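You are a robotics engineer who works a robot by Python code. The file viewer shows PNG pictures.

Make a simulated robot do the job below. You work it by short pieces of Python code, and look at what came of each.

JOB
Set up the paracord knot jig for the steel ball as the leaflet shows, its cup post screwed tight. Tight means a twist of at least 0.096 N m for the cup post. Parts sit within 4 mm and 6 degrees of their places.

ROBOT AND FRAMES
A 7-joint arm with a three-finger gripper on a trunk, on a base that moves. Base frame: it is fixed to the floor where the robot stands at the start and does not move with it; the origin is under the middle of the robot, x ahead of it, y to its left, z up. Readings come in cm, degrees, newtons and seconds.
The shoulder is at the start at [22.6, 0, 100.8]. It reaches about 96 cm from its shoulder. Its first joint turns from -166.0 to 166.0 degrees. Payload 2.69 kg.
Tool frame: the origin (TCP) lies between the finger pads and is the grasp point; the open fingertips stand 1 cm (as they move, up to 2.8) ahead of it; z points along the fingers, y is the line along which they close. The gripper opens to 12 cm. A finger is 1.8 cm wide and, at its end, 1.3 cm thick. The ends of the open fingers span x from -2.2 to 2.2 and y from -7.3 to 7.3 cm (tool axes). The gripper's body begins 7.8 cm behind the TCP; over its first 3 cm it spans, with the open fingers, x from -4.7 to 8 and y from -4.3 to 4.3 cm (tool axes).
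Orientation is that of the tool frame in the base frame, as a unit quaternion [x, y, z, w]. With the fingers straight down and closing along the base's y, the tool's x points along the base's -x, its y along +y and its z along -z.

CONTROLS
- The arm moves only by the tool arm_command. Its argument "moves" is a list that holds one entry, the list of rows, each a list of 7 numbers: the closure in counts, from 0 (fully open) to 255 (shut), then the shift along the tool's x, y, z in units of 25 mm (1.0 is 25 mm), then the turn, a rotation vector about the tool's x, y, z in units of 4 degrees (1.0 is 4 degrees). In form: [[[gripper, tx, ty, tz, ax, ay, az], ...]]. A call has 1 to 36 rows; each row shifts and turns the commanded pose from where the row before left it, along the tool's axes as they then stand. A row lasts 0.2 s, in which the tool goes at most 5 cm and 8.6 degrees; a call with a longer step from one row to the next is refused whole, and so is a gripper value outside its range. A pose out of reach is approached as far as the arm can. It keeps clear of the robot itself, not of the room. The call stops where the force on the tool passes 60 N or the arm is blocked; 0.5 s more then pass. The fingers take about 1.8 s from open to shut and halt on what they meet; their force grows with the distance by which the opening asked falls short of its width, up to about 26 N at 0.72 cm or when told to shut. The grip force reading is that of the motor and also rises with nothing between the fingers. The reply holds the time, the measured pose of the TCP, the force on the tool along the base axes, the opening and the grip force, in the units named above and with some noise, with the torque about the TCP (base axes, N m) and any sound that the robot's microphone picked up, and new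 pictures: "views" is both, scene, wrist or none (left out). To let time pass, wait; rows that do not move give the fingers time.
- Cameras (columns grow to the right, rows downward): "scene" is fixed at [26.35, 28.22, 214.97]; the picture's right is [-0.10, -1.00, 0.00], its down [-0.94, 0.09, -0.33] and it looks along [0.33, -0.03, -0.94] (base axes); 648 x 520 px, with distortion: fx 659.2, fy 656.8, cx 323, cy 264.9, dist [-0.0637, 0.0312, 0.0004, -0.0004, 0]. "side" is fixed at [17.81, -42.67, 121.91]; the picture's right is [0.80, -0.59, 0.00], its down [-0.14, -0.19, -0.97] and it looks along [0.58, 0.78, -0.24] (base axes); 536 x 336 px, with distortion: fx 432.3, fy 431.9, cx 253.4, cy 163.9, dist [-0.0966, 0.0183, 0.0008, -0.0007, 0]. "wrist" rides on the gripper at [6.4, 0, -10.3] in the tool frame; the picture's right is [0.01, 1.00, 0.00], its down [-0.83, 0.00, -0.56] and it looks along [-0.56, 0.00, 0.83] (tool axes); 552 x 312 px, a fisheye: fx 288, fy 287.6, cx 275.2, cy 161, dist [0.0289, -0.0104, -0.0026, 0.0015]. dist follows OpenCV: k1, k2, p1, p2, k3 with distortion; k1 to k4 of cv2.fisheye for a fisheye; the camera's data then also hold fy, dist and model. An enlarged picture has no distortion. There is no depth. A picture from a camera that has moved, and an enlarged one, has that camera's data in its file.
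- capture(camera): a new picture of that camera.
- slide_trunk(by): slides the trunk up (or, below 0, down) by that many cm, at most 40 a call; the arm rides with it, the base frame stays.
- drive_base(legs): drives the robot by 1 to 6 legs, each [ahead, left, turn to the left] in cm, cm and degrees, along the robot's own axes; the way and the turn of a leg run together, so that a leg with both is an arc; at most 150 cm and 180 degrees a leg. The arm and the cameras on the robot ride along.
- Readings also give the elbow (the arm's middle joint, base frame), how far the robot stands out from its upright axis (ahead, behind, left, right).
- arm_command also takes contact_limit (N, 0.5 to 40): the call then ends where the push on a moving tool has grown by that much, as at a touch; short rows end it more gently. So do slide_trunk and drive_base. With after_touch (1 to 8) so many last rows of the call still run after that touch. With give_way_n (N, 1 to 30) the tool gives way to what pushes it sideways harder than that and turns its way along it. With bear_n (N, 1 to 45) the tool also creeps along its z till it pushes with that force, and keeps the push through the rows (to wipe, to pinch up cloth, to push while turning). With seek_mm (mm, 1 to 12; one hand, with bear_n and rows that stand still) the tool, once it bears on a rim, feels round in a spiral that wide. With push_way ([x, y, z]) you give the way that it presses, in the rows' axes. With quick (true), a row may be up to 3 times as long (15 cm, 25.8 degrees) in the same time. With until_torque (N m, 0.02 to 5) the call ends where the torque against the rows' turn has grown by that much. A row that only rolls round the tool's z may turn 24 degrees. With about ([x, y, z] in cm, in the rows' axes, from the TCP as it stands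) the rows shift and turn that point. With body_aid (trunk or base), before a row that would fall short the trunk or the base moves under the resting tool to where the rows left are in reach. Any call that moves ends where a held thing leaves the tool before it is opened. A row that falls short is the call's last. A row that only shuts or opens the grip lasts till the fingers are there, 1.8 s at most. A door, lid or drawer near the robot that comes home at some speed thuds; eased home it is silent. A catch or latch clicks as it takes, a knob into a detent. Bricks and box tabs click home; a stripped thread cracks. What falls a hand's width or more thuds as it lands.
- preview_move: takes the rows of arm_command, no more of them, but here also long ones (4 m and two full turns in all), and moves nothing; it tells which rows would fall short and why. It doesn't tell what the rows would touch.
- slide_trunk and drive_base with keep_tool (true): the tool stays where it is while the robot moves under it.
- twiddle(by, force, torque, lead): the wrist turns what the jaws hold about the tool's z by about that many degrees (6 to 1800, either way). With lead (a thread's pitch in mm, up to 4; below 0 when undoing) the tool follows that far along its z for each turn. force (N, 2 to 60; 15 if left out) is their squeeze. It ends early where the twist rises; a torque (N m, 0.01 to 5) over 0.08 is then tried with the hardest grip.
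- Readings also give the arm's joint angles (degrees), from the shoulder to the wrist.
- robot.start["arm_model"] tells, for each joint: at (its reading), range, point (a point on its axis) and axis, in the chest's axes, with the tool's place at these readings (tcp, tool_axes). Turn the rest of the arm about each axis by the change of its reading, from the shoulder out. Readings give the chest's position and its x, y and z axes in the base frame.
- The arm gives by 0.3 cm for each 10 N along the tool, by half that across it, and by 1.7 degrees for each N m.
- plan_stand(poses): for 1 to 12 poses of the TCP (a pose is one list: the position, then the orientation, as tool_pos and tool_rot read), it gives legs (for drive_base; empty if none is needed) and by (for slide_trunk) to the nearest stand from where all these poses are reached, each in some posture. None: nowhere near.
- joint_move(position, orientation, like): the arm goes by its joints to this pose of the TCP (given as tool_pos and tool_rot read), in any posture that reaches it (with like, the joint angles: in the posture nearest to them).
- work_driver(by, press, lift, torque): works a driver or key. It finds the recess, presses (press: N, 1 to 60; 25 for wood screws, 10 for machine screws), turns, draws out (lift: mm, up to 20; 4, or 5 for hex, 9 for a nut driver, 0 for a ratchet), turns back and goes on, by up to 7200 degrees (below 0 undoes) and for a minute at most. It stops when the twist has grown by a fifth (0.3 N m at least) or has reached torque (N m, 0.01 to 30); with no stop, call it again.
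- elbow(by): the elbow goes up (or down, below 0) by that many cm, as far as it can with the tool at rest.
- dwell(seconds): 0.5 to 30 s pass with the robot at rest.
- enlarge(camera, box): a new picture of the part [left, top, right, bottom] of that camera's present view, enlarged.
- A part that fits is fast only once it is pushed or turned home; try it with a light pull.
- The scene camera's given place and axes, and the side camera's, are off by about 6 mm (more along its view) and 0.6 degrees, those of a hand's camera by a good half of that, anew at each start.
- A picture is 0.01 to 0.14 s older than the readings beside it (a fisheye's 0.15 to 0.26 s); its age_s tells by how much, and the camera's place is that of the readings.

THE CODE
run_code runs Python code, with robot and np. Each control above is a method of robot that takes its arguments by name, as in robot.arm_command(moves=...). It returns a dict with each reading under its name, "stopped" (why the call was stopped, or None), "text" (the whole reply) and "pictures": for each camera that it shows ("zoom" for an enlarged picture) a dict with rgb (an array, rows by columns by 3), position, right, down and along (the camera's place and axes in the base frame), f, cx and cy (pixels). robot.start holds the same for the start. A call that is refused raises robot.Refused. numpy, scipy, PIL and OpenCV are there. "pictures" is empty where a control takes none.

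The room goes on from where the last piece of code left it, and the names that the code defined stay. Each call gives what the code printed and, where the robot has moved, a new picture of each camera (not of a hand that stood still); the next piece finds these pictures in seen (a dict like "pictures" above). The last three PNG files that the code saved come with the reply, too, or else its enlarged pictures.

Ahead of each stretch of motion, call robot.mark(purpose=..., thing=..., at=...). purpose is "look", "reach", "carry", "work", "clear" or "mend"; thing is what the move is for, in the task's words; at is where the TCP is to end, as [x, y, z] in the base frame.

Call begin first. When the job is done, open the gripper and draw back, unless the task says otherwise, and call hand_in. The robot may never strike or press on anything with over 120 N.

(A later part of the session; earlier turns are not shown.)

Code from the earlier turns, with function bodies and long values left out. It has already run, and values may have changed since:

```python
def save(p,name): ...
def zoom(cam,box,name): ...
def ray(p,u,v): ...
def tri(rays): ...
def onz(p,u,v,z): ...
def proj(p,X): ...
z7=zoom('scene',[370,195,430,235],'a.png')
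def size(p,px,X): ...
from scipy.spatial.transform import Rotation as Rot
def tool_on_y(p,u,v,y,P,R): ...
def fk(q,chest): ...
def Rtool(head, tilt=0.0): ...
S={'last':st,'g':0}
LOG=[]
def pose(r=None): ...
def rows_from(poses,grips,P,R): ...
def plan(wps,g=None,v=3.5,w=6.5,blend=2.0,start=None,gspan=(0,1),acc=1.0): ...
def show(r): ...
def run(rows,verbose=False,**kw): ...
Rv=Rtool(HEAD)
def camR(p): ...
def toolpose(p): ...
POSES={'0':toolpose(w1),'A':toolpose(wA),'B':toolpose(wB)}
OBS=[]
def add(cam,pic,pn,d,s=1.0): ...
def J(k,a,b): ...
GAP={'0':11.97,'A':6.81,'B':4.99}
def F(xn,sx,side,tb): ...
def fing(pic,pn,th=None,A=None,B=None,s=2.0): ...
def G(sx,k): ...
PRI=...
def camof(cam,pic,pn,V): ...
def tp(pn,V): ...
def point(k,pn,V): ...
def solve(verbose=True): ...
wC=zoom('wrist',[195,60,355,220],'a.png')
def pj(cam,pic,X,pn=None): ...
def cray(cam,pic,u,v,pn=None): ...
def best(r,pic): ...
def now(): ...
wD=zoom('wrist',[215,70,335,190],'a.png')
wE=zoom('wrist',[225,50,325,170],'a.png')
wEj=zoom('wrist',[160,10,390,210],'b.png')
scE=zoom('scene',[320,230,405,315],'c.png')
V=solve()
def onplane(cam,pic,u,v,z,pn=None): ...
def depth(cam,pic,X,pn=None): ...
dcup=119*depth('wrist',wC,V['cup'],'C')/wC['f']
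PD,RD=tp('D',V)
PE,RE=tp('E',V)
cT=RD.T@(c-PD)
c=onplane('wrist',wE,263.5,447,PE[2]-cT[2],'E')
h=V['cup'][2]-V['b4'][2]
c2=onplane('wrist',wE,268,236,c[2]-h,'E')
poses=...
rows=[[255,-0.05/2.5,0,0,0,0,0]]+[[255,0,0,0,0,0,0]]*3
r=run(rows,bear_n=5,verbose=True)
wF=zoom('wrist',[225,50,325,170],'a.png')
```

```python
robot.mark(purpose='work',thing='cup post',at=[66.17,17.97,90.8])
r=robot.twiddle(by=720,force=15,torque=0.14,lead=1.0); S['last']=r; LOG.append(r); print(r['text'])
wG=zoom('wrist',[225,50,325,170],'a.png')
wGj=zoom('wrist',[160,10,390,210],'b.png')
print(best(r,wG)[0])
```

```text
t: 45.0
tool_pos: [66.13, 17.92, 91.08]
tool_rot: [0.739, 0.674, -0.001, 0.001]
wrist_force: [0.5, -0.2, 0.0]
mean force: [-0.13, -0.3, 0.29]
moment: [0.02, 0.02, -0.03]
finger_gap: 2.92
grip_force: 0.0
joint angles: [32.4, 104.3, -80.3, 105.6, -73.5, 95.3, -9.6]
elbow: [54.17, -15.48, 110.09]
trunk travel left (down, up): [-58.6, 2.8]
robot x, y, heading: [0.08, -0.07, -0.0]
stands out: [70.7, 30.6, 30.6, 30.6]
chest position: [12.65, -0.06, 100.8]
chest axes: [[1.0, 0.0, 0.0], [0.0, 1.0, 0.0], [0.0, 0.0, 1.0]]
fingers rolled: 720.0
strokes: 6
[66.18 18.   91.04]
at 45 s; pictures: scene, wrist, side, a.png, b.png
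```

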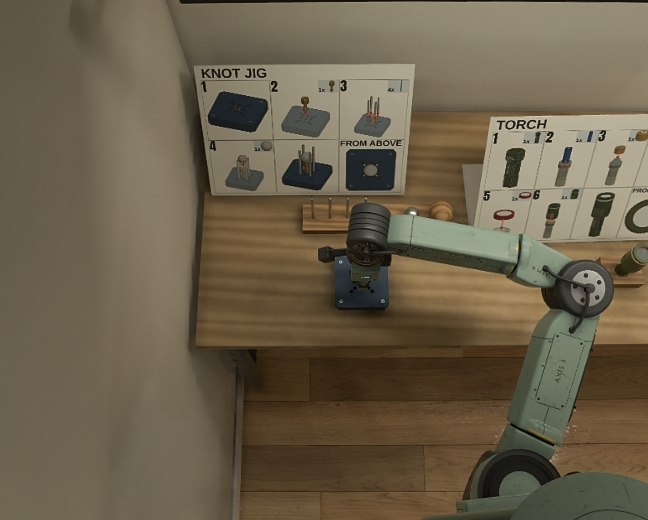

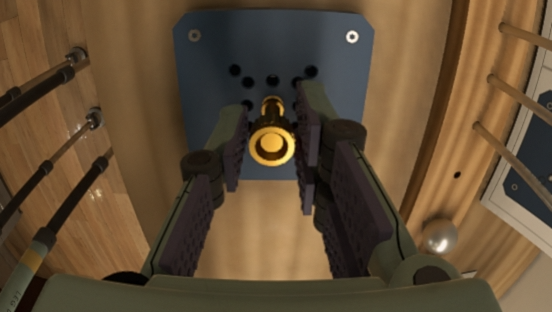

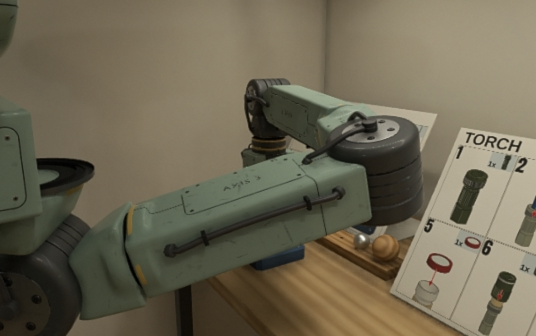

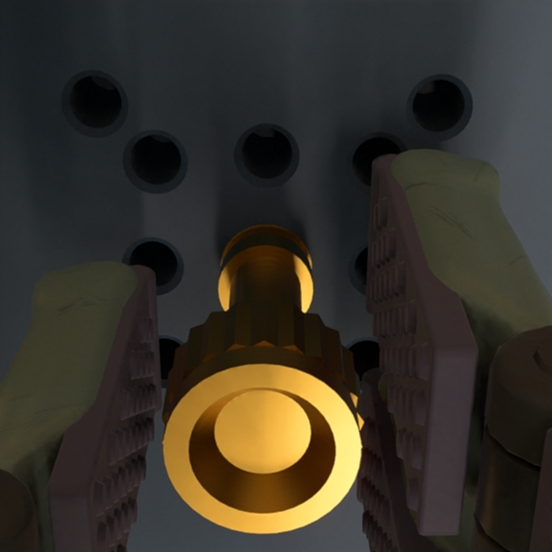

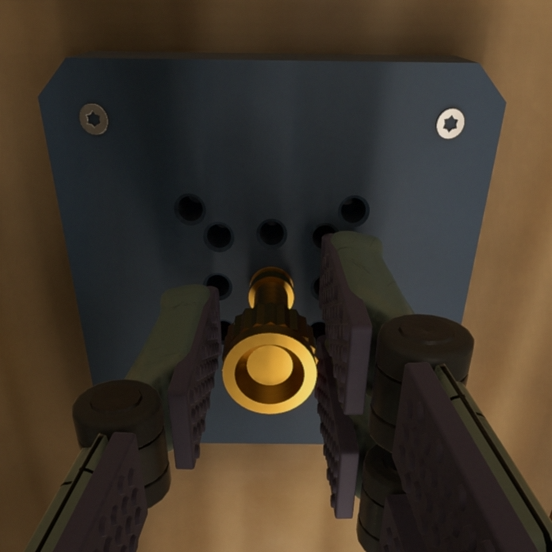

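```python
r=robot.twiddle(by=1800,force=15,torque=0.14,lead=1.0); S['last']=r; LOG.append(r); print(r['text'])
wG=zoom('wrist',[225,50,325,170],'a.png')
wGj=zoom('wrist',[160,10,390,210],'b.png')
print(best(r,wG)[0])
```

```text
t: 87.0
tool_pos: [66.27, 18.06, 90.68]
tool_rot: [0.97, -0.244, -0.003, 0.001]
wrist_force: [0.2, -0.4, -0.3]
mean force: [0.17, -0.29, -0.29]
moment: [0.03, -0.01, 0.0]
finger_gap: 2.92
grip_force: 0.0
joint angles: [33.4, 116.8, -90.0, 105.4, -63.7, 83.3, 98.7]
elbow: [51.3, -14.55, 117.17]
trunk travel left (down, up): [-58.6, 2.8]
robot x, y, heading: [0.08, -0.07, -0.0]
stands out: [74.5, 30.6, 30.6, 30.6]
chest position: [12.65, -0.06, 100.8]
chest axes: [[1.0, 0.0, 0.0], [0.0, 1.0, 0.0], [0.0, 0.0, 1.0]]
fingers rolled: 1034.0
strokes: 8
stopped: the twist at the wrist rose to the torque asked for
[66.29 18.01 90.74]
at 87 s; pictures: scene, wrist, side, a.png, b.png
```

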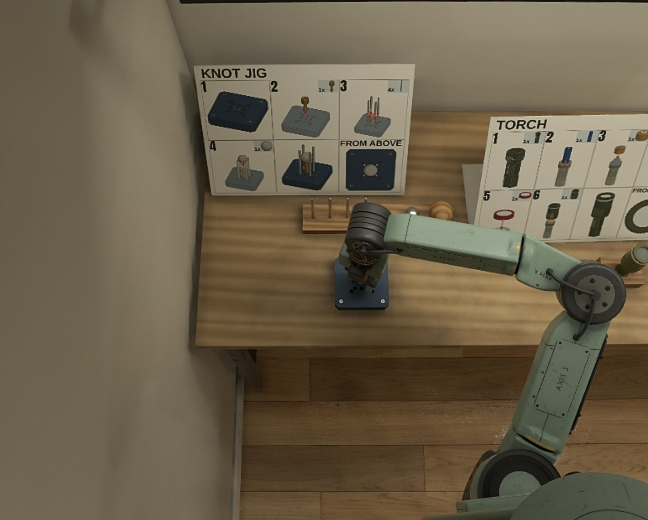

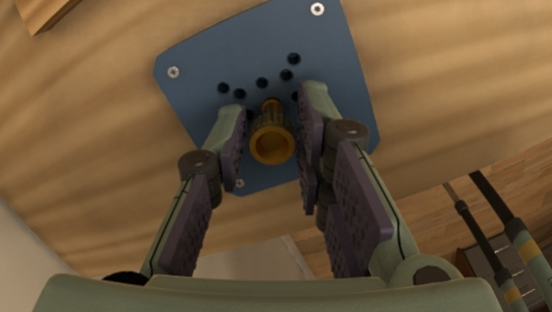

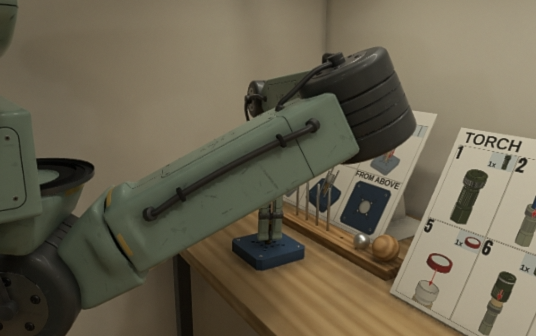

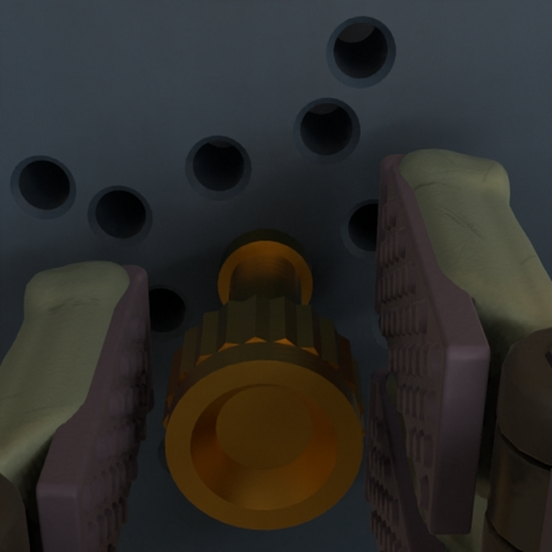

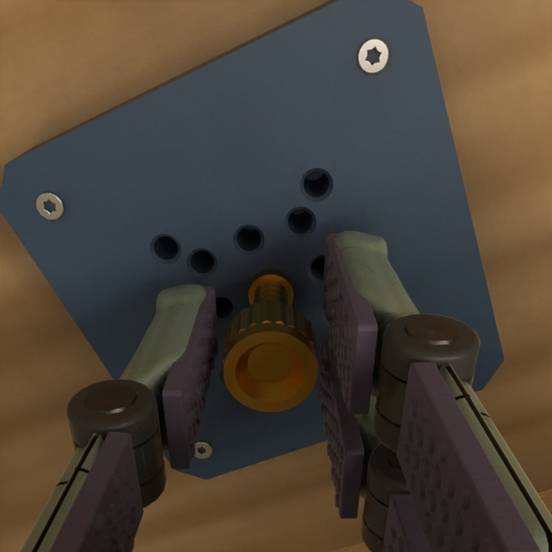

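```python
POSES['G']=best(r,wG); GAP['G']=2.92
sdG=zoom('side',[235,195,310,270],'a.png')
scG=zoom('scene',[320,230,405,315],'b.png')
sdG2=zoom('side',[250,222,295,257],'c.png')
print(pj('side',sdG2,V['jig'][:3]))
PG,RG=POSES['G']
def tplane(pic,u,v,axis,val):
    P,R=toolpose(pic); o,d=cray('wrist',pic,u,v); o=R.T@(o-P); d=R.T@d
    return o+d*(val-o[axis])/d[axis]
print('tip outer',tplane(wG,508,170,0,2.2),'pad',tplane(wG,383,155,0,2.2))
print('knuckle',tplane(wGj,382,338,0,2.3),tplane(wGj,478,338,0,2.3),tplane(wGj,430,315,0,2.3),tplane(wGj,430,334,0,2.3))
print('thumb knuckle',tplane(wGj,68,410,0,1.0),tplane(wGj,155,405,0,1.0),tplane(wGj,112,381,0,1.0))
print('back',tplane(wGj,400,285,0,2.0),tplane(wGj,418,315,0,2.0),tplane(wGj,387,255,0,2.0))
```

```text
[223.88 202.39]
tip outer [2.2 2.6 2.3] pad [2.2  1.31 2.77]
knuckle [ 2.3   1.79 -2.53] [ 2.3   3.26 -2.51] [ 2.3  2.7 -1.7] [ 2.3   2.55 -2.39]
thumb knuckle [ 1.   -3.24 -2.63] [ 1.   -1.84 -2.47] [ 1.   -2.73 -1.72]
back [2.   2.58 0.28] [ 2.    2.67 -1.07] [2.   2.58 1.96]
at 87 s; pictures: a.png, b.png, c.png
```

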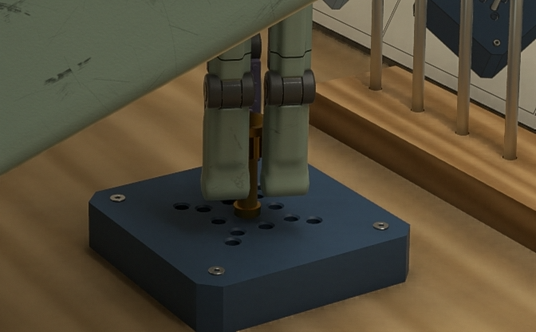

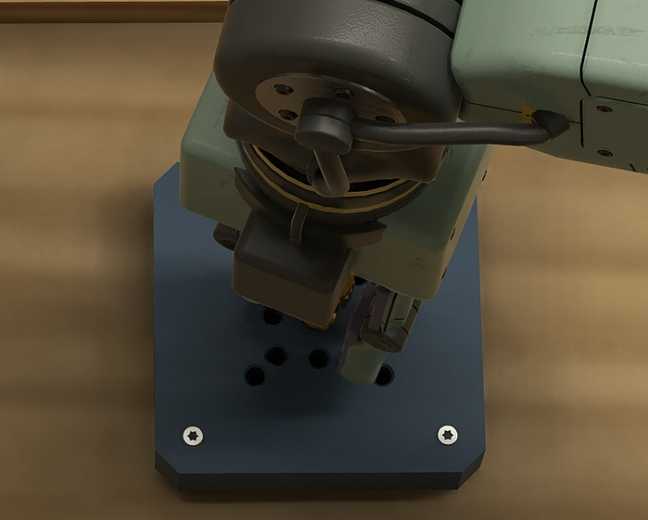

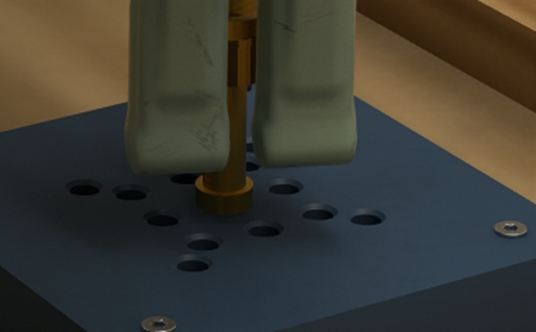

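```python
HP=92.0; Rp=Rtool(HP,30); EP=np.array([np.cos(np.radians(HP)),np.sin(np.radians(HP)),0]); UP=np.array([0,0,1.])
def pin_grasp(i):
    top=np.array([*((V['t%d'%i]+V['b%d'%i])[:2]/2),V['t%d'%i][2]])
    return top-2.3*UP-1.0*Rp[:,2]
S['g']=193
g1=pin_grasp(1); print(g1)
rows=plan([(PG+5.5*UP,RG),(g1+1.5*EP+6.2*UP,Rp)],start=(PG,RG),g=200,blend=2.0,w=7.0)
print(len(rows),robot.preview_move(moves=[rows])['text'])
robot.mark(purpose='reach',thing='first pin',at=list(map(float,g1)))
rows=plan([(PG+5.5*UP,RG),(g1+1.5*EP+6.2*UP,Rp)],start=(PG,RG),g=202,gspan=(0.4,0.9),blend=2.0,w=7.0)
r=run(rows)
wH=zoom('wrist',[205,10,345,170],'a.png')
POSES['H']=best(r,wH); GAP['H']=r['finger_gap']
wHj=zoom('wrist',[20,40,160,170],'b.png')
sdH=zoom('side',[262,140,352,225],'c.png')
print(POSES['H'][0],np.degrees(Rot.from_matrix(POSES['H'][1]@Rp.T).as_rotvec()))
for k in('t1','t2','t3','b1','b2','b3','b4'): print(k,pj('wrist',wH,V[k]))
print(pj('wrist',wHj,V['jig'][:3]))
```

```text
[81.63 27.05 93.73]
23 would fall short: row 20, 21 (row 20: joint 3, 6 at its end (1 is at the shoulder); short by 0.8 cm and 3.0 degrees; no clear posture reaches the last pose from here; it does with the base 10.0 cm ahead and 0.0 to the left; it does with the tool turned by [22.0, -18.0, 11.0] degrees about the base axes; with body_aid the robot looks for a place from which the rows are in reach)
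{'t': 91.4, 'stopped': None, 'tool_pos': [79.78, 27.32, 99.58], 'tool_rot': [0.748, 0.618, -0.166, 0.173], 'wrist_force': [0.8, -0.3, -0.6], 'moment': [-0.02, -0.01, -0.02], 'finger_gap': 2.59, 'grip_force': 0.1, 'joint angles': [-27.7, 114.1, -146.3, 20.1, -52.8, 115.1, -46.7], 'elbow': [51.38, 17.43, 112.74], 'chest position': [12.65, -0.07, 100.84]}
[79.79 27.37 99.51] [  2.11  -3.19 -11.99]
t1 [364.72 283.42]
t2 [362.16 408.5 ]
t3 [360.62 496.49]
b1 [323.49 -36.88]
b2 [327.29 107.48]
b3 [330.28 217.53]
b4 [332.81 301.72]
[540.11 320.67]
at 91 s; pictures: scene, wrist, side, a.png, b.png, c.png
```

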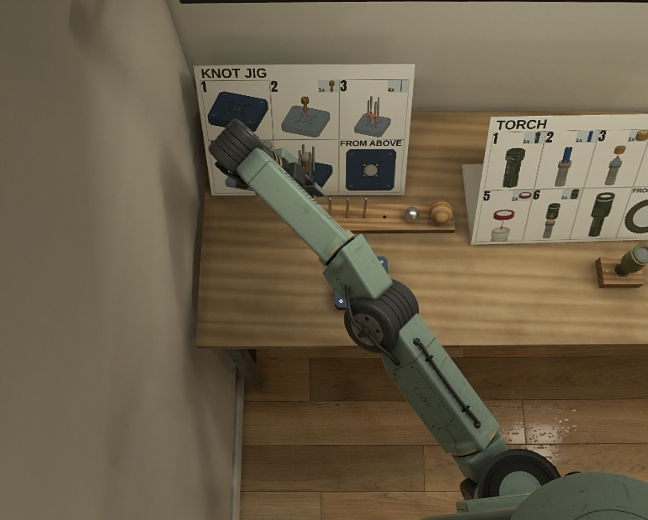

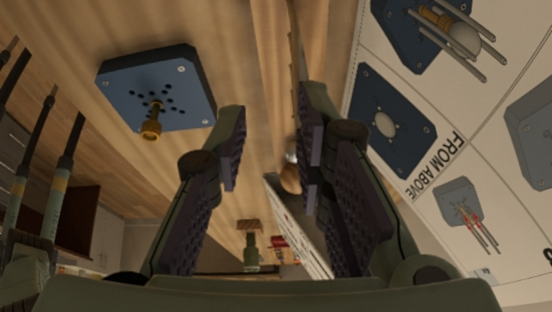

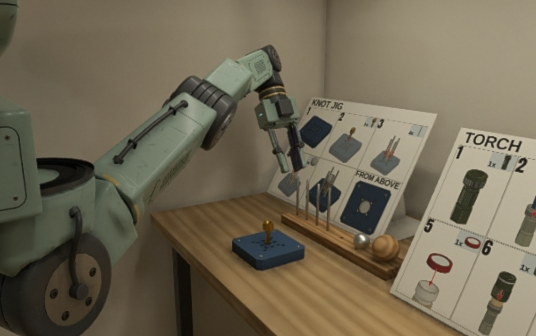

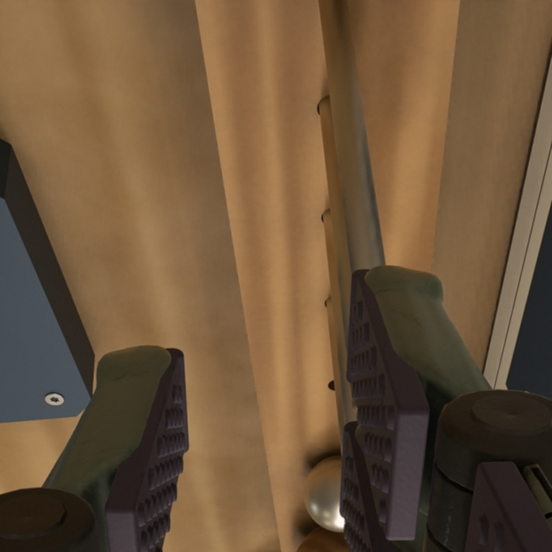

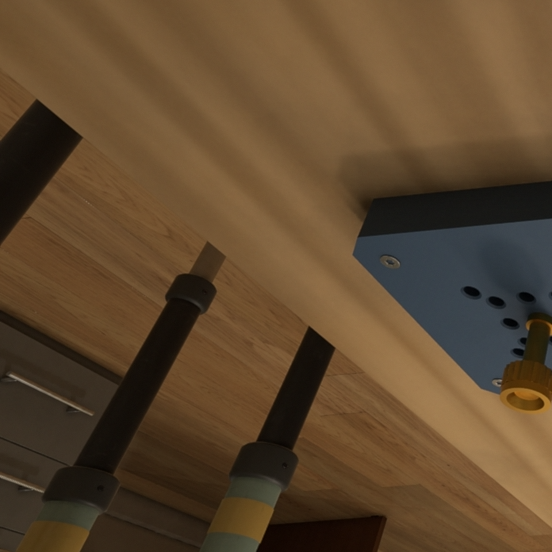

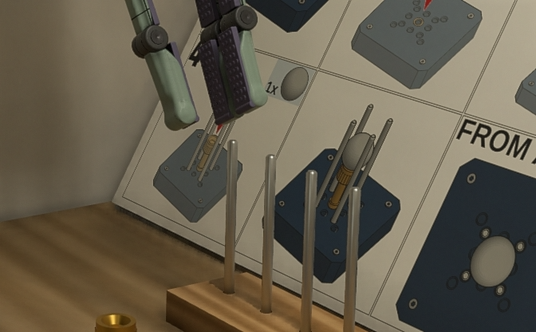

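```python
def Ev(h): return np.array([np.cos(np.radians(h)),np.sin(np.radians(h)),0])
def pin_grasp(i,R):
    top=np.array([*((V['t%d'%i]+V['b%d'%i])[:2]/2),V['t%d'%i][2]])
    return top-2.3*UP-1.0*R[:,2]
def hole(a,b): return point(J('h',a,b),None,V)
print(LOG[-1]['text'])
PH,RH=POSES['H']
R182=Rtool(182,30)
for h in (120,135,150):
    Rh=Rtool(h,30); g1=pin_grasp(1,Rh)
    pl=hole(1,1)+[-0.5,0,8.0]
    rows=plan([(g1+1.0*Ev(h)+5.6*UP,Rh),(g1,Rh),(g1+7*UP,Rh),(pl+7*UP,R182),(pl,R182)],start=(PH,RH),blend=0.5,v=4.5,w=8)
    print(h,len(rows),robot.preview_move(moves=[rows])['text'])
```

```text
t: 91.4
tool_pos: [79.78, 27.32, 99.58]
tool_rot: [0.748, 0.618, -0.166, 0.173]
wrist_force: [0.8, -0.3, -0.6]
moment: [-0.02, -0.01, -0.02]
finger_gap: 2.59
grip_force: 0.1
joint angles: [-27.7, 114.1, -146.3, 20.1, -52.8, 115.1, -46.7]
elbow: [51.38, 17.43, 112.74]
out of reach, approached as far as the arm can: row 20 (row 20: joint 3, 6 at its end (1 is at the shoulder); short by 0.7 cm and 3.0 degrees)
joints allow a turn about the tool's z of: [210.0, -120.0]
trunk travel left (down, up): [-58.6, 2.8]
robot x, y, heading: [0.08, -0.07, -0.0]
stands out: [85.7, 30.6, 44.4, 30.6]
chest position: [12.65, -0.07, 100.84]
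chest axes: [[1.0, 0.0, 0.0], [0.0, 1.0, 0.0001], [0.0, -0.0001, 1.0]]
120 22 every row is in reach
135 22 every row is in reach
150 22 every row is in reach
at 91 s; pictures: scene, wrist, side
```

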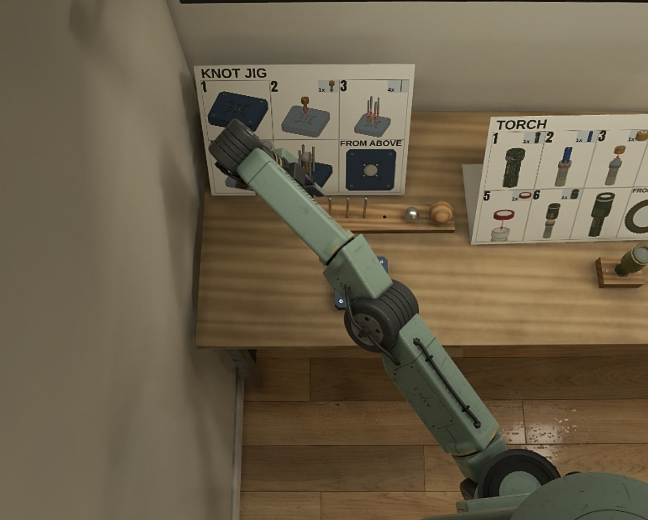

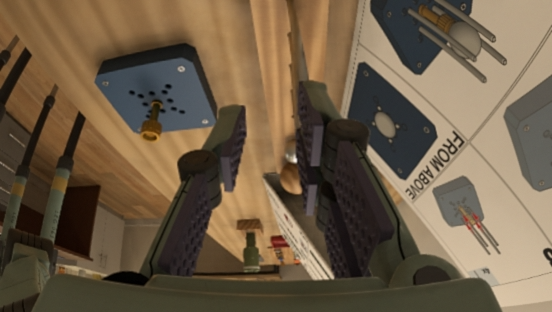

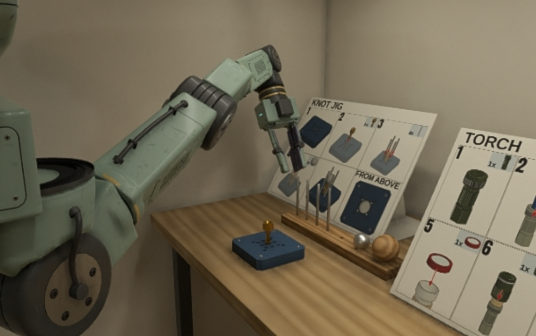

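```python
def go(rows,**kw):
    t=robot.preview_move(moves=[rows])['text']
    if 'every row is in reach' not in t: raise RuntimeError(t)
    return run(rows,**kw)
R135=Rtool(135,30); g1=pin_grasp(1,R135)
robot.mark(purpose='reach',thing='first pin',at=list(map(float,g1)))
r=go(plan([(g1+1.0*Ev(135)+5.8*UP,R135)],start=(PH,RH),w=6.0))
wI=zoom('wrist',[205,0,345,170],'a.png')
POSES['I']=best(r,wI); GAP['I']=r['finger_gap']
sdI=zoom('side',[262,140,352,225],'b.png')
scI=zoom('scene',[275,160,365,240],'c.png')
print(g1+1.0*Ev(135)+5.8*UP,POSES['I'][0],np.degrees(Rot.from_matrix(POSES['I'][1]@R135.T).as_rotvec()))
for k in('t1','t2','b1','b2'): print(k,pj('wrist',wI,V[k]),pj('side',sdI,V[k]))
```

```text
{'t': 94.4, 'stopped': None, 'tool_pos': [80.73, 27.58, 99.37], 'tool_rot': [0.371, 0.892, -0.099, 0.24], 'wrist_force': [0.2, 0.2, -0.7], 'moment': [0.01, -0.01, 0.01], 'finger_gap': 2.59, 'grip_force': 0.0, 'joint angles': [-2.0, 118.4, -102.3, 66.0, -88.0, 101.0, -72.8], 'elbow': [54.35, 4.56, 117.19], 'chest position': [12.59, 0.09, 100.83]}
[80.59 27.61 99.53] [80.65 27.6  99.44] [-0.   -0.22 -0.08]
t1 [269.44 328.89] [232.49 140.56]
t2 [138.18 398.91] [270.79 155.49]
b1 [269.96  14.06] [228.95 292.  ]
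b2 [164.21 100.21] [266.06 311.15]
at 94 s; pictures: scene, wrist, side, a.png, b.png, c.png
```

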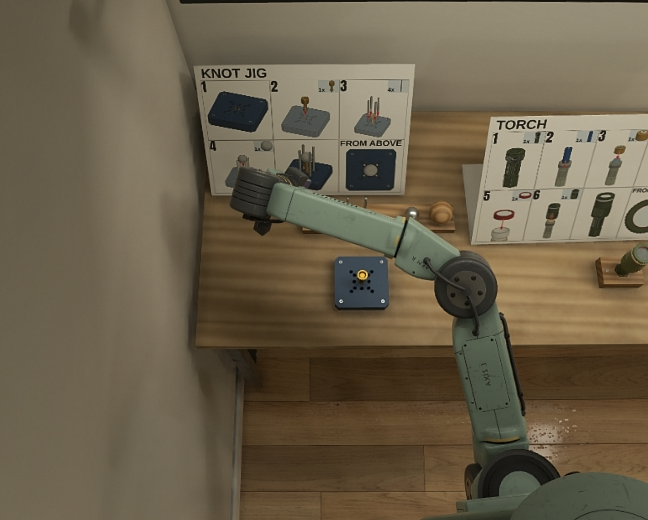

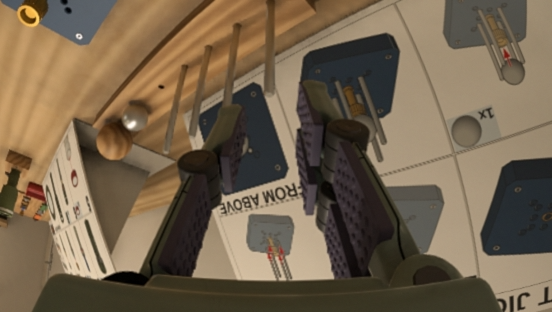

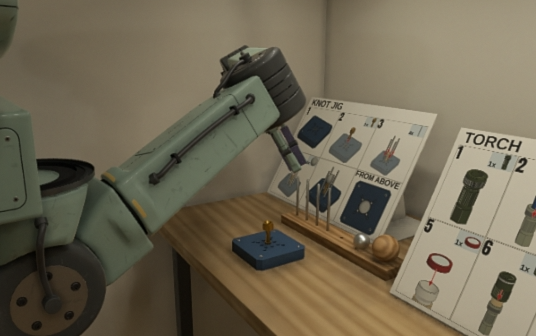

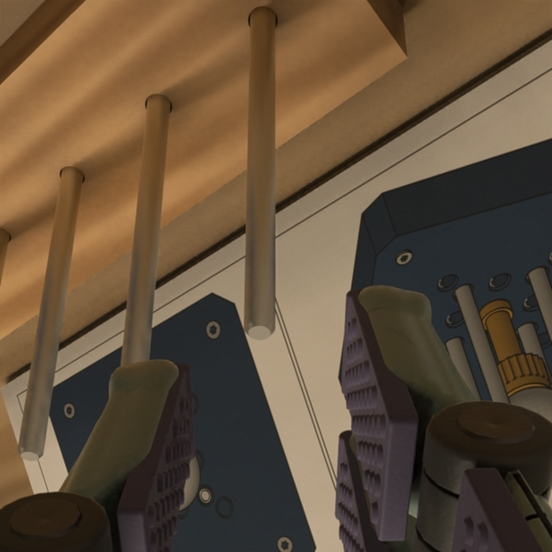

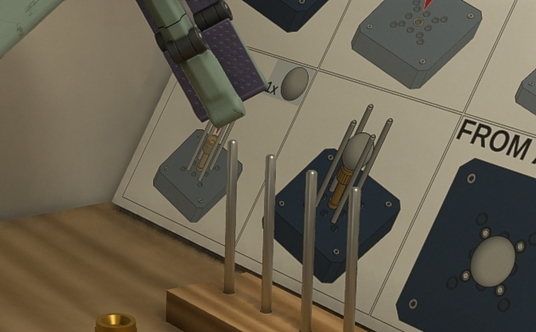

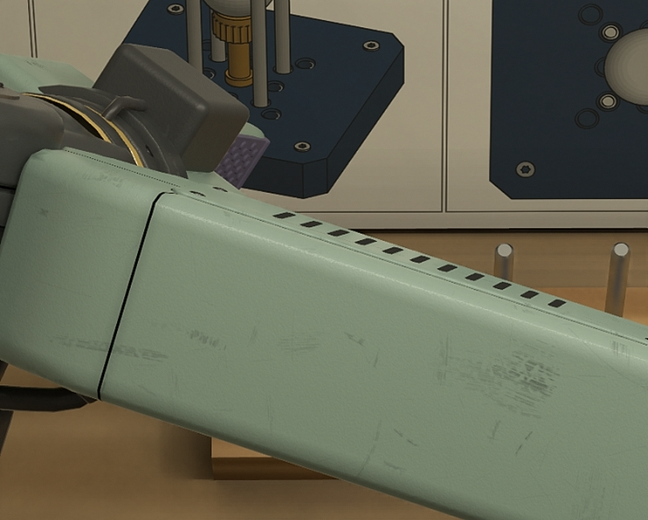

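```python
add('wrist',wI,'I',{'t1':(259,332),'b1':(263,18),'b2':(158.5,104),'b3':(72,175),'t3':(29,455.5),'rkf':(406,58)},1.5)
add('wrist',wGj,'G',{J('s',1,1):(50,206),J('s',1,-1):(373.5,56),J('o',1,1):(165.5,247.5),J('h',1,1):(202,261.5),J('h',1,-1):(300.5,220.5),J('o',1,-1):(317,183.5),J('s',-1,1):(202,450.5)})
add('wrist',wHj,'H',{J('s',-1,1):(390,262),J('o',-1,1):(470,291.5),J('h',-1,1):(496,301.5)})
add('wrist',wH,'H',{J('s',1,-1):(53.5,399.5)})
for pn in POSES: PRI['p'+pn]=([0]*6,[.06]*3+[.08]*3)
V=solve()
PI,RI=tp('I',V); g1=pin_grasp(1,R135); print(PI,g1,RI.T@(V['t1']-PI),RI.T@(V['b1']-PI))
```

```text
rms 0.5430373129255268
big wrist 0 ('f', 'a', 1, 1, 1) [ 2.08 -0.04]
big wrist 0 ('f', 't', -1, -1, 1) [-3.3  -0.33]
big wrist E ('j', 'h', 0, 0) [0.07 2.45]
wrist [ 0.12  0.12 -0.46 -0.06  0.01 -0.05] +- [0.02 0.04 0.06 0.09 0.1  0.09]
scene [-0.09  1.07 -0.2   0.15 -0.57  0.34] +- [0.23 0.32 0.32 0.14 0.1  0.1 ]
side [ 0.11  0.09 -0.57 -0.41  0.03  0.12] +- [0.2  0.21 0.24 0.13 0.13 0.12]
jig [66.21 17.95 86.04 -5.52] +- [0.03 0.03 0.07 0.11]
jd [1.41 2.12 4.25 0.09] +- [0.   0.01 0.01 0.01]
fx [0.9  0.4  2.18 0.5  0.74 1.71 5.04 0.03] +- [0.02 0.02 0.02 0.04 0.04 0.05 0.05 0.01]
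gs [  1.7   -4.43 -13.03  -9.46   0.02] +- [0.01 0.1  0.22 0.23 0.04]
t1 [81.63 26.51 95.21] +- [0.05 0.04 0.07]
t2 [81.28 22.91 95.2 ] +- [0.04 0.04 0.07]
t3 [80.94 19.32 95.2 ] +- [0.04 0.04 0.07]
t4 [80.59 15.73 95.2 ] +- [0.03 0.04 0.07]
b1 [81.63 26.49 85.8 ] +- [0.05 0.04 0.08]
b2 [81.28 22.91 85.81] +- [0.04 0.04 0.08]
b3 [80.93 19.3  85.8 ] +- [0.04 0.04 0.08]
b4 [80.6  15.75 85.8 ] +- [0.04 0.04 0.08]
cup [80.16 11.38 90.25] +- [0.03 0.04 0.08]
ball [79.64  5.78 87.21] +- [0.04 0.05 0.08]
wood [79.06 -0.23 88.05] +- [0.05 0.07 0.09]
rkn [78.85 28.98 85.8 ] +- [0.05 0.05 0.08]
rkf [84.82 28.38 85.81] +- [0.05 0.05 0.08]
zt0 [0.99] +- [0.05]
ztA [2.49] +- [0.06]
ztB [2.66] +- [0.06]
p0 [ 0. -0. -0. -0. -0.  0.] +- [0.06 0.06 0.06 0.08 0.08 0.08]
pA [ 0.02 -0.06 -0.05  0.01  0.11  0.03] +- [0.03 0.03 0.04 0.05 0.06 0.06]
pB [-0.03 -0.   -0.03  0.02  0.1  -0.  ] +- [0.03 0.03 0.04 0.05 0.07 0.05]
pC [-0.04 -0.01  0.15 -0.03 -0.   -0.01] +- [0.03 0.03 0.04 0.06 0.07 0.06]
ztC [2.74] +- [0.06]
pD [ 0.03  0.02 -0.06 -0.02  0.01  0.  ] +- [0.03 0.03 0.04 0.07 0.07 0.06]
pE [ 0.05 -0.01  0.06 -0.01 -0.14 -0.02] +- [0.03 0.03 0.04 0.06 0.08 0.07]
pF [ 0. -0.  0. -0.  0.  0.] +- [0.06 0.06 0.06 0.08 0.08 0.08]
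pG [-0.05 -0.01 -0.   -0.02  0.   -0.04] +- [0.04 0.04 0.04 0.08 0.08 0.07]
pH [ 0.01  0.01 -0.01  0.01 -0.01  0.  ] +- [0.04 0.05 0.05 0.08 0.07 0.08]
pI [ 0.03  0.06  0.   -0.   -0.    0.02] +- [0.04 0.05 0.05 0.08 0.08 0.08]
[80.68 27.66 99.45] [81.27 26.86 93.77] [ 0.84 -0.15  4.41] [ 5.56 -0.19 12.54]
at 94 s; pictures: none, as the robot has not moved
```

```python
rows=plan([(g1,R135)],start=(PI,RI),v=2.0,acc=0.6)+[[255,0,0,0,0,0,0]]*2
r=go(rows,verbose=True)
wJ=zoom('wrist',[195,0,355,180],'a.png')
POSES['J']=best(r,wJ); GAP['J']=r['finger_gap']
sdJ=zoom('side',[262,140,352,225],'b.png')
print(g1,POSES['J'][0],np.degrees(Rot.from_matrix(POSES['J'][1]@R135.T).as_rotvec()))
for k in('t1','b1','b2'): print(k,pj('wrist',wJ,V[k]),pj('side',sdJ,V[k]))
```

```text
t: 97.1
tool_pos: [81.37, 26.76, 93.9]
tool_rot: [0.371, 0.893, -0.099, 0.236]
wrist_force: [0.1, 0.6, 0.0]
mean force: [0.53, 0.63, -0.11]
moment: [0.01, -0.02, -0.01]
finger_gap: 0.58
grip_force: 24.5
joint angles: [0.2, 114.7, -104.0, 70.3, -89.7, 97.1, -69.6]
elbow: [55.66, 3.22, 115.18]
joints allow a turn about the tool's z of: [240.0, -100.0]
trunk travel left (down, up): [-58.6, 2.8]
robot x, y, heading: [0.08, -0.07, -0.0]
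stands out: [84.6, 30.6, 40.7, 30.6]
chest position: [12.58, 0.09, 100.83]
chest axes: [[1.0, 0.0, 0.0], [0.0, 1.0, 0.0], [0.0, 0.0, 1.0]]
[81.27 26.86 93.77] [81.26 26.76 93.89] [ 0.14  0.32 -0.14]
t1 [271.49 558.38] [232.45 140.48]
b1 [274.64 144.54] [228.84 292.02]
b2 [157.42 225.98] [266.02 311.16]
at 97 s; pictures: scene, wrist, side, a.png, b.png
```

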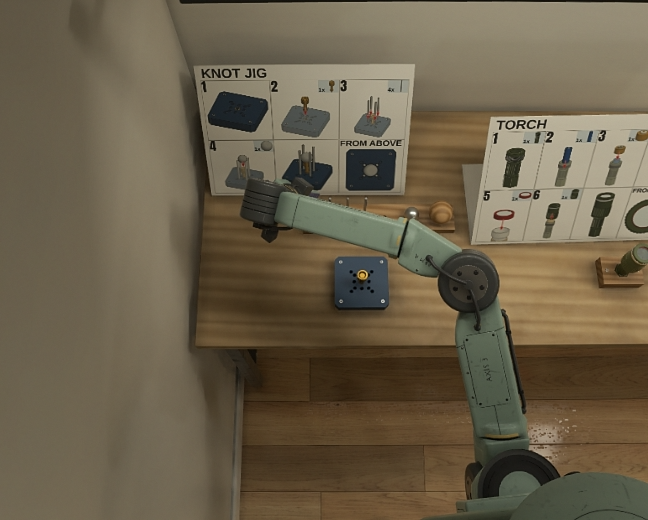

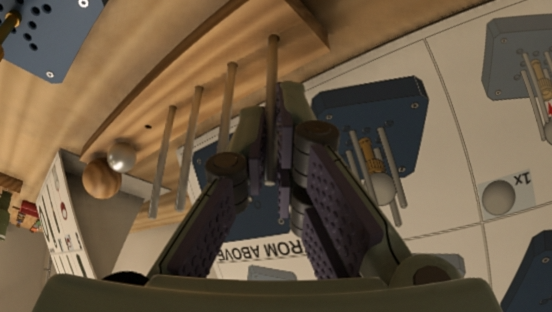

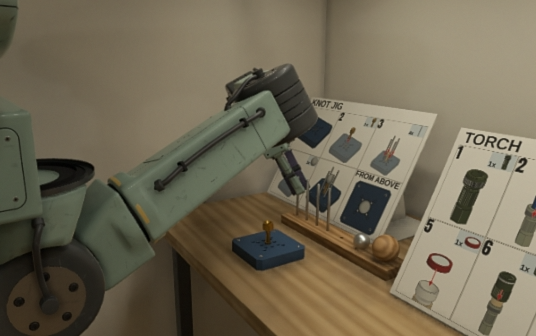

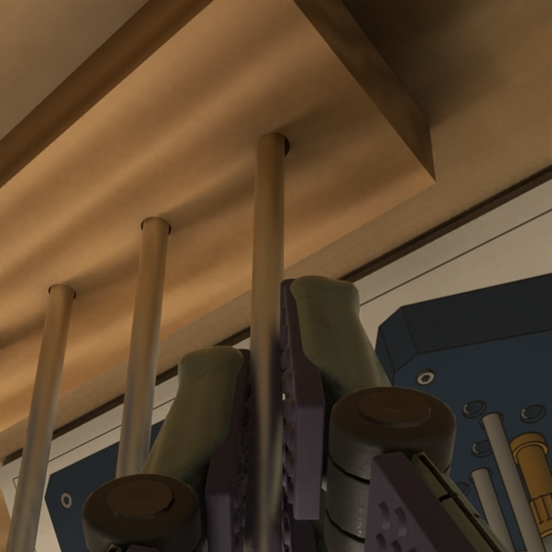

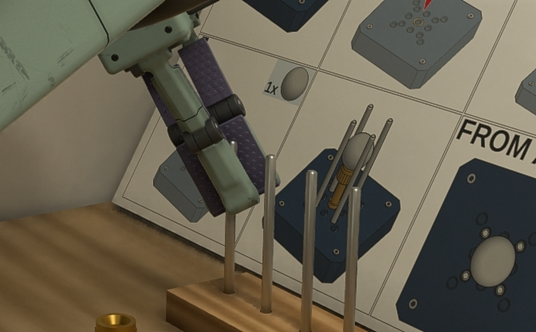

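```python
PJ,RJ=POSES['J']
Rn=Rot.from_euler('z',47,degrees=True).as_matrix()@R135
h=hole(1,1); tgt=np.array([h[0],h[1],V['t1'][2]-2.3+3.3])-1.0*Rn[:,2]
robot.mark(purpose='carry',thing='first pin',at=list(map(float,tgt-3.2*UP)))
r=go(plan([(g1+4.5*UP,R135),(tgt+0.8*UP+[2,1,0],Rn),(tgt,Rn)],start=(g1,R135),v=2.5,w=6,acc=0.6,blend=1.5))
wK=zoom('wrist',[215,0,335,80],'a.png')
POSES['K']=best(r,wK); GAP['K']=r['finger_gap']
wK2=zoom('wrist',[160,0,390,210],'b.png')
sdK=zoom('side',[235,185,310,265],'c.png')
print(tgt,POSES['K'][0],np.degrees(Rot.from_matrix(POSES['K'][1]@Rn.T).as_rotvec()))
print(pj('wrist',wK,h),pj('side',sdK,h))
```

```text
{'t': 100.5, 'stopped': None, 'tool_pos': [67.28, 19.01, 97.31], 'tool_rot': [-0.018, 0.966, 0.006, 0.257], 'wrist_force': [0.0, -1.0, -0.6], 'moment': [-0.01, -0.01, -0.03], 'finger_gap': 0.58, 'grip_force': 24.7, 'joint angles': [36.3, 109.1, -72.7, 121.6, -94.5, 91.7, -94.5], 'elbow': [51.74, -17.45, 113.55], 'chest position': [12.58, -0.07, 100.89]}
[67.25 19.2  97.07] [67.18 18.97 97.23] [0.17 0.16 0.15]
[281.19 143.5 ] [257.07 224.5 ]
at 101 s; pictures: scene, wrist, side, a.png, b.png, c.png
```

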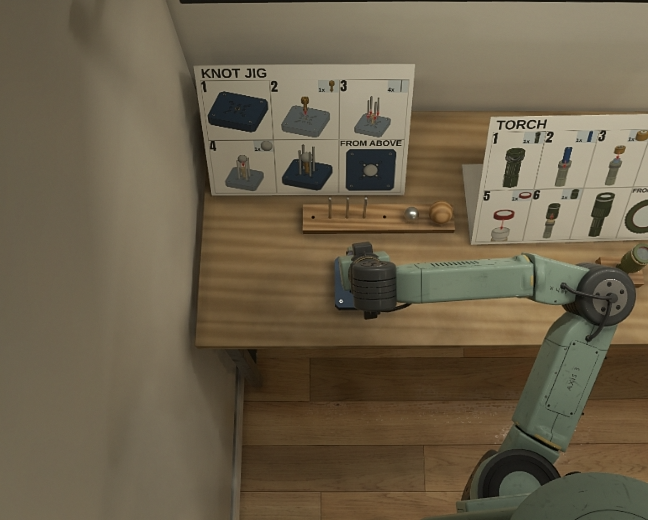

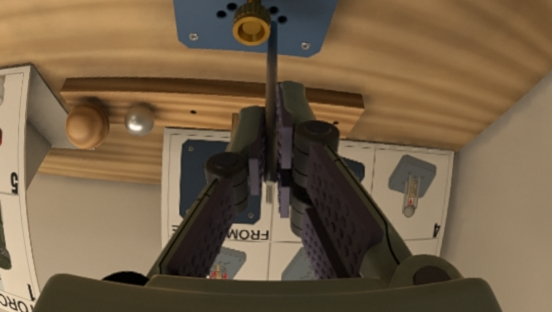

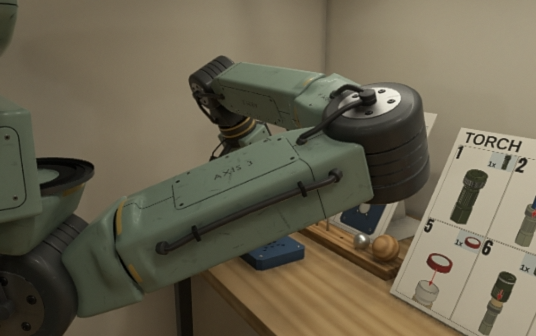

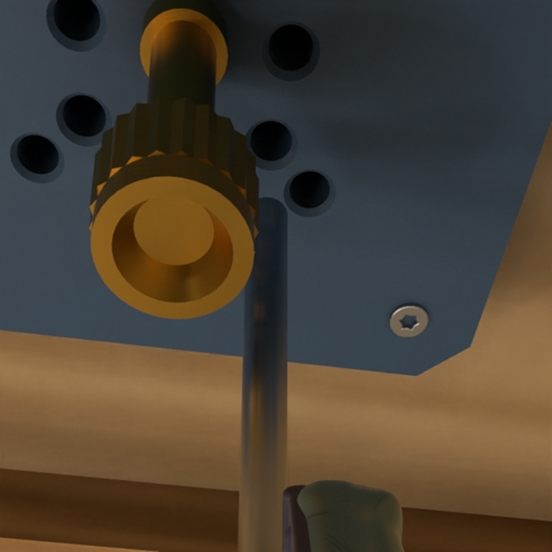

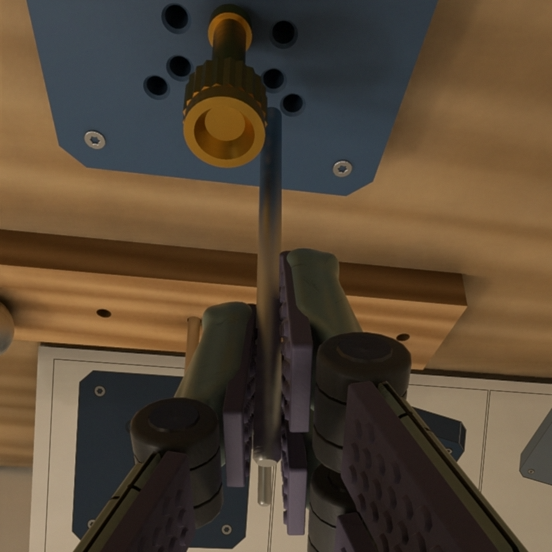

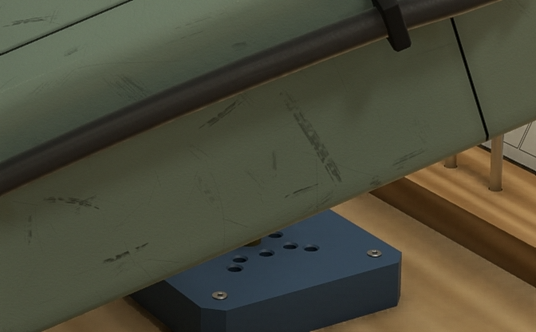

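```python
add('wrist',wJ,'J',{'b1':(274,143),'b2':(155.5,226),'b3':(62,292),'rkf':(434.5,181)},1.5)
PRI['cupJ']=([66.2,17.95,90.5],[.1,.1,.2]); PRI['cuph']=([80.16,11.38,85.8],[.1,.1,.1])
add('wrist',wK,'K',{J('h',1,1):(270.5,143.5),J('o',1,1):(309.5,192.5),J('h',1,-1):(83,118),J('o',1,-1):(36.5,157),J('s',1,1):(409,321),'cupJ':(172.5,247)})
add('wrist',wK2,'K',{J('s',1,-1):(94.5,140.5),'b1':(403,337),'cuph':(104,313),'rkf':(467,305)})
add('wrist',wG,'G',{'cupJ':(264.5,444)},2)
for pn in POSES: PRI['p'+pn]=([0]*6,[.09]*3+[.1]*3)
V=solve(False)
PJ,RJ=tp('J',V); PK,RK=tp('K',V)
for k in('wrist','jig','jd','cupJ','cup','cuph','b1','t1','pJ','pK'): print(k,V[k])
bT=RJ.T@(V['b1']-PJ); tT=RJ.T@(V['t1']-PJ); print('pin in tool',tT,bT)
print('top seen',tplane(wK2,265,462,0,tT[0]))
b=PK+RK@bT; t=PK+RK@tT; d=(b-t)/np.linalg.norm(b-t); h=hole(1,1)
print('axis',t,b,d*57.3,'at surface',b+d*(h[2]-b[2])/d[2],'hole',h)
for e in(1.0,1.2,1.4,1.6,1.8): print(e,pj('wrist',wK,b+d*e+0.2*Ev(182),'K'))
print(pj('wrist',wK,t+d*4,'K'),pj('wrist',wK2,t,'K'))
```

```text
rms 3.824421816281077
big wrist 0 ('f', 'a', 1, 1, 1) [2.08 0.02]
big wrist 0 ('f', 't', -1, -1, 1) [-3.29 -0.34]
big wrist E ('j', 'h', 0, 0) [0.04 2.29]
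big wrist K rkf [-44.07  63.23]
wrist [ 0.13  0.11 -0.46 -0.09 -0.01 -0.07]
jig [66.2  17.93 86.05 -5.51]
jd [1.41 2.12 4.25 0.1 ]
cupJ [66.2  17.94 90.42]
cup [80.16 11.37 90.26]
cuph [80.17 11.35 85.83]
b1 [81.61 26.49 85.8 ]
t1 [81.62 26.5  95.21]
pJ [-0.02  0.02 -0.04  0.01  0.01  0.01]
pK [ 0.04  0.12 -0.07  0.04 -0.03 -0.08]
pin in tool [-1.08  0.07 -0.95] [3.57 0.08 7.22]
top seen [-1.08 -0.05 -1.02]
axis [67.68 19.18 98.53] [67.72 19.22 89.12] [  0.2    0.27 -57.3 ] at surface [67.73 19.24 86.05] hole [67.74 19.2  86.05]
1.0 [272.5  221.94]
1.2 [272.59 212.6 ]
1.4 [272.67 203.36]
1.6 [272.76 194.22]
1.8 [272.84 185.17]
[269.17 594.59] [271.07 460.12]
at 101 s; pictures: none, as the robot has not moved
```

```python
OBS[:]=[o if not(o[2]=='K' and o[3]=='rkf') else (o[0],o[1],o[2],'rkn',o[4],o[5]) for o in OBS]
def down(steps,R,g=255,lat=np.zeros(3)):
    rows=[]
    for i,s in enumerate(steps):
        t=R.T@(-s*UP+(lat/2 if i<2 else 0))/2.5; rows.append([g,*map(float,t),0,0,0])
    return rows
robot.mark(purpose='carry',thing='first pin',at=list(map(float,PK-3.1*UP)))
r=go(down([.3,.4,.35,.25]+[.2]*12,RK),contact_limit=4,verbose=True)
wL=zoom('wrist',[215,0,335,80],'a.png')
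wL2=zoom('wrist',[160,0,390,210],'b.png')
PL,RL=best(r,wL); print(PL,PL-POSES['K'][0])
```

```text
t: 104.3
tool_pos: [67.21, 19.13, 93.82]
tool_rot: [-0.017, 0.966, 0.006, 0.257]
wrist_force: [0.9, 0.8, 1.7]
moment: [0.05, -0.06, 0.01]
finger_gap: 0.58
grip_force: 24.6
joint angles: [36.1, 107.4, -76.7, 123.8, -98.2, 89.5, -92.3]
elbow: [52.28, -17.26, 112.52]
joints allow a turn about the tool's z of: [270.0, -80.0]
trunk travel left (down, up): [-58.6, 2.7]
robot x, y, heading: [0.08, -0.07, -0.0]
stands out: [70.5, 30.6, 30.6, 30.6]
chest position: [12.58, -0.07, 100.88]
chest axes: [[1.0, 0.0, 0.0001], [0.0, 1.0, 0.0], [-0.0001, 0.0, 1.0]]
stopped in row 16: the force on the tool changed by as much as was asked; the commanded pose now lies on the row's line, as far along as the tool got
[67.18 19.09 93.86] [ 0.    0.11 -3.37]
at 104 s; pictures: scene, wrist, side, a.png, b.png
```

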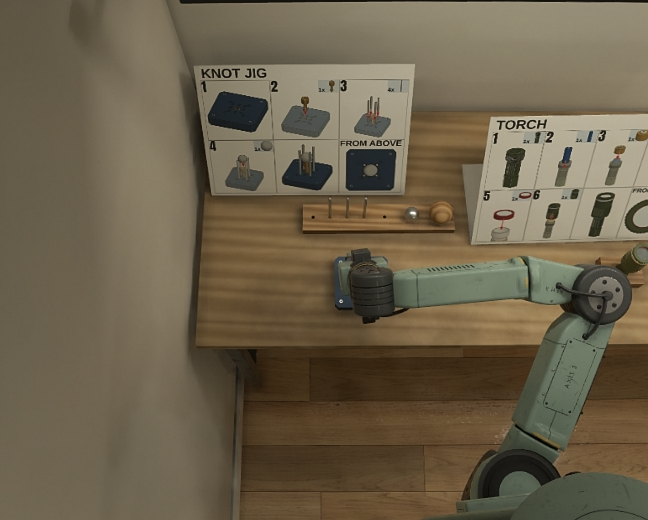

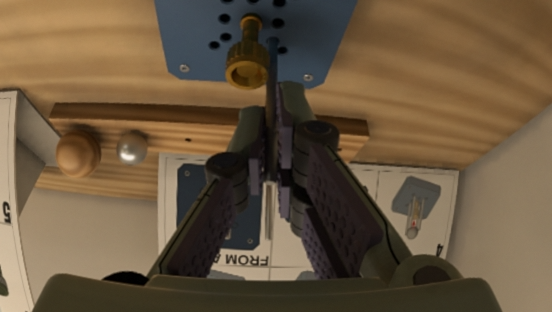

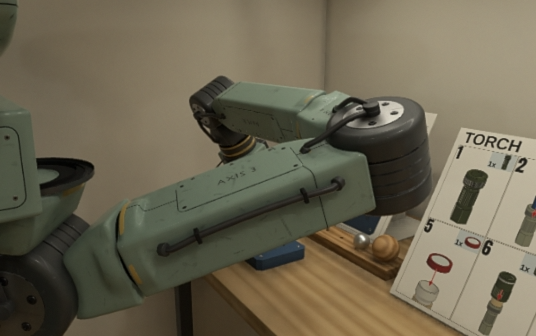

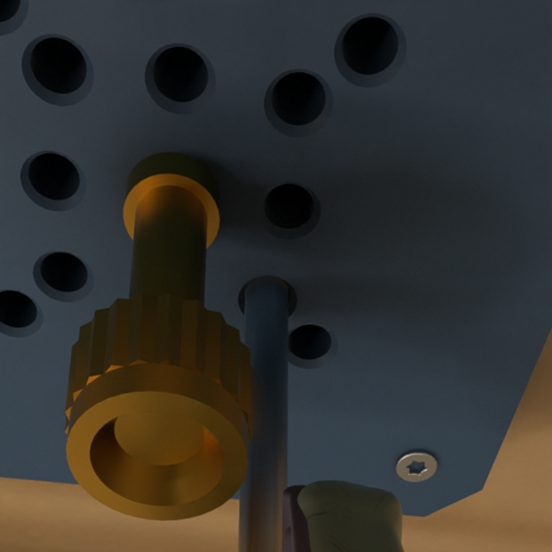

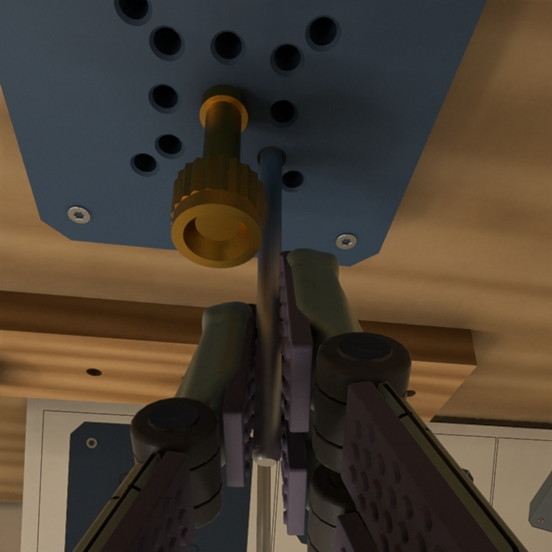

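```python
POSES['L']=(PL,RL)
add('wrist',wL,'L',{J('h',-1,1):(298.5,102.5),J('o',-1,1):(370,50),J('h',-1,-1):(58,69.5),J('h',1,-1):(62,275),J('s',1,1):(417,467),'cupJ':(157,455)})
add('wrist',wL2,'L',{J('s',1,-1):(79,214.5),'cuph':(94,372),'rkn':(477,365)})
PRI['pL']=([0]*6,[.09]*3+[.1]*3)
V=solve(False); PL,RL=tp('L',V); print(PL,'pin top',PL+RL@tT)
def leave_and_reach(P,R,i,name,prev):
    robot.mark(purpose='clear',thing=prev,at=list(map(float,P)))
    r=run([[226,0,0,0,0,0,0]])
    assert r['finger_gap']>1.0
    g=pin_grasp(i,R182)
    robot.mark(purpose='reach',thing=name,at=list(map(float,g)))
    pre=g+1.0*Ev(182)+5.8*UP
    r=go(plan([(P+6.2*UP,R),(pre,R182)],start=(P,R),g=211,gspan=(0.5,0.8),v=2.8,acc=0.7,blend=1.5))
    return r
r=leave_and_reach(PL,RL,2,'second pin','first pin')
wM=zoom('wrist',[195,0,355,150],'a.png')
POSES['M']=best(r,wM)
sdM=zoom('side',[235,165,345,265],'b.png')
print(POSES['M'][0],np.degrees(Rot.from_matrix(POSES['M'][1]@R182.T).as_rotvec()))
for k in('t2','t3','b1','b2','b3','b4'): print(k,pj('wrist',wM,V[k]))
```

```text
rms 0.5169945254057251
big wrist 0 ('f', 'a', 1, 1, 1) [2.09 0.01]
big wrist 0 ('f', 't', -1, -1, 1) [-3.32 -0.34]
big wrist E ('j', 'h', 0, 0) [0.04 2.29]
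[67.17 19.13 93.83] pin top [67.63 19.22 95.2 ]
{'t': 104.9, 'stopped': None, 'tool_pos': [67.2, 19.12, 93.81], 'tool_rot': [-0.017, 0.966, 0.006, 0.257], 'wrist_force': [0.6, 0.2, -0.4], 'moment': [-0.02, -0.01, 0.0], 'finger_gap': 1.38, 'grip_force': 0.1, 'joint angles': [36.1, 107.4, -76.7, 123.8, -98.2, 89.5, -92.3], 'elbow': [52.31, -17.18, 112.49], 'chest position': [12.58, -0.07, 100.89]}
{'t': 107.5, 'stopped': None, 'tool_pos': [79.9, 23.0, 99.59], 'tool_rot': [-0.018, 0.966, 0.004, 0.258], 'wrist_force': [1.2, -0.4, -0.1], 'moment': [0.0, 0.0, 0.01], 'finger_gap': 1.89, 'grip_force': 0.2, 'joint angles': [23.9, 110.1, -80.2, 93.9, -97.3, 87.7, -110.3], 'elbow': [54.44, -10.66, 113.71], 'chest position': [12.58, -0.07, 100.89]}
[79.85 22.94 99.56] [-0.12  0.07  0.06]
t2 [263.59 362.15]
t3 [ 57.9  342.85]
b1 [422.83  56.31]
b2 [268.41  34.8 ]
b3 [106.45  12.46]
b4 [-59.59 -10.63]
at 108 s; pictures: scene, wrist, side, a.png, b.png
```

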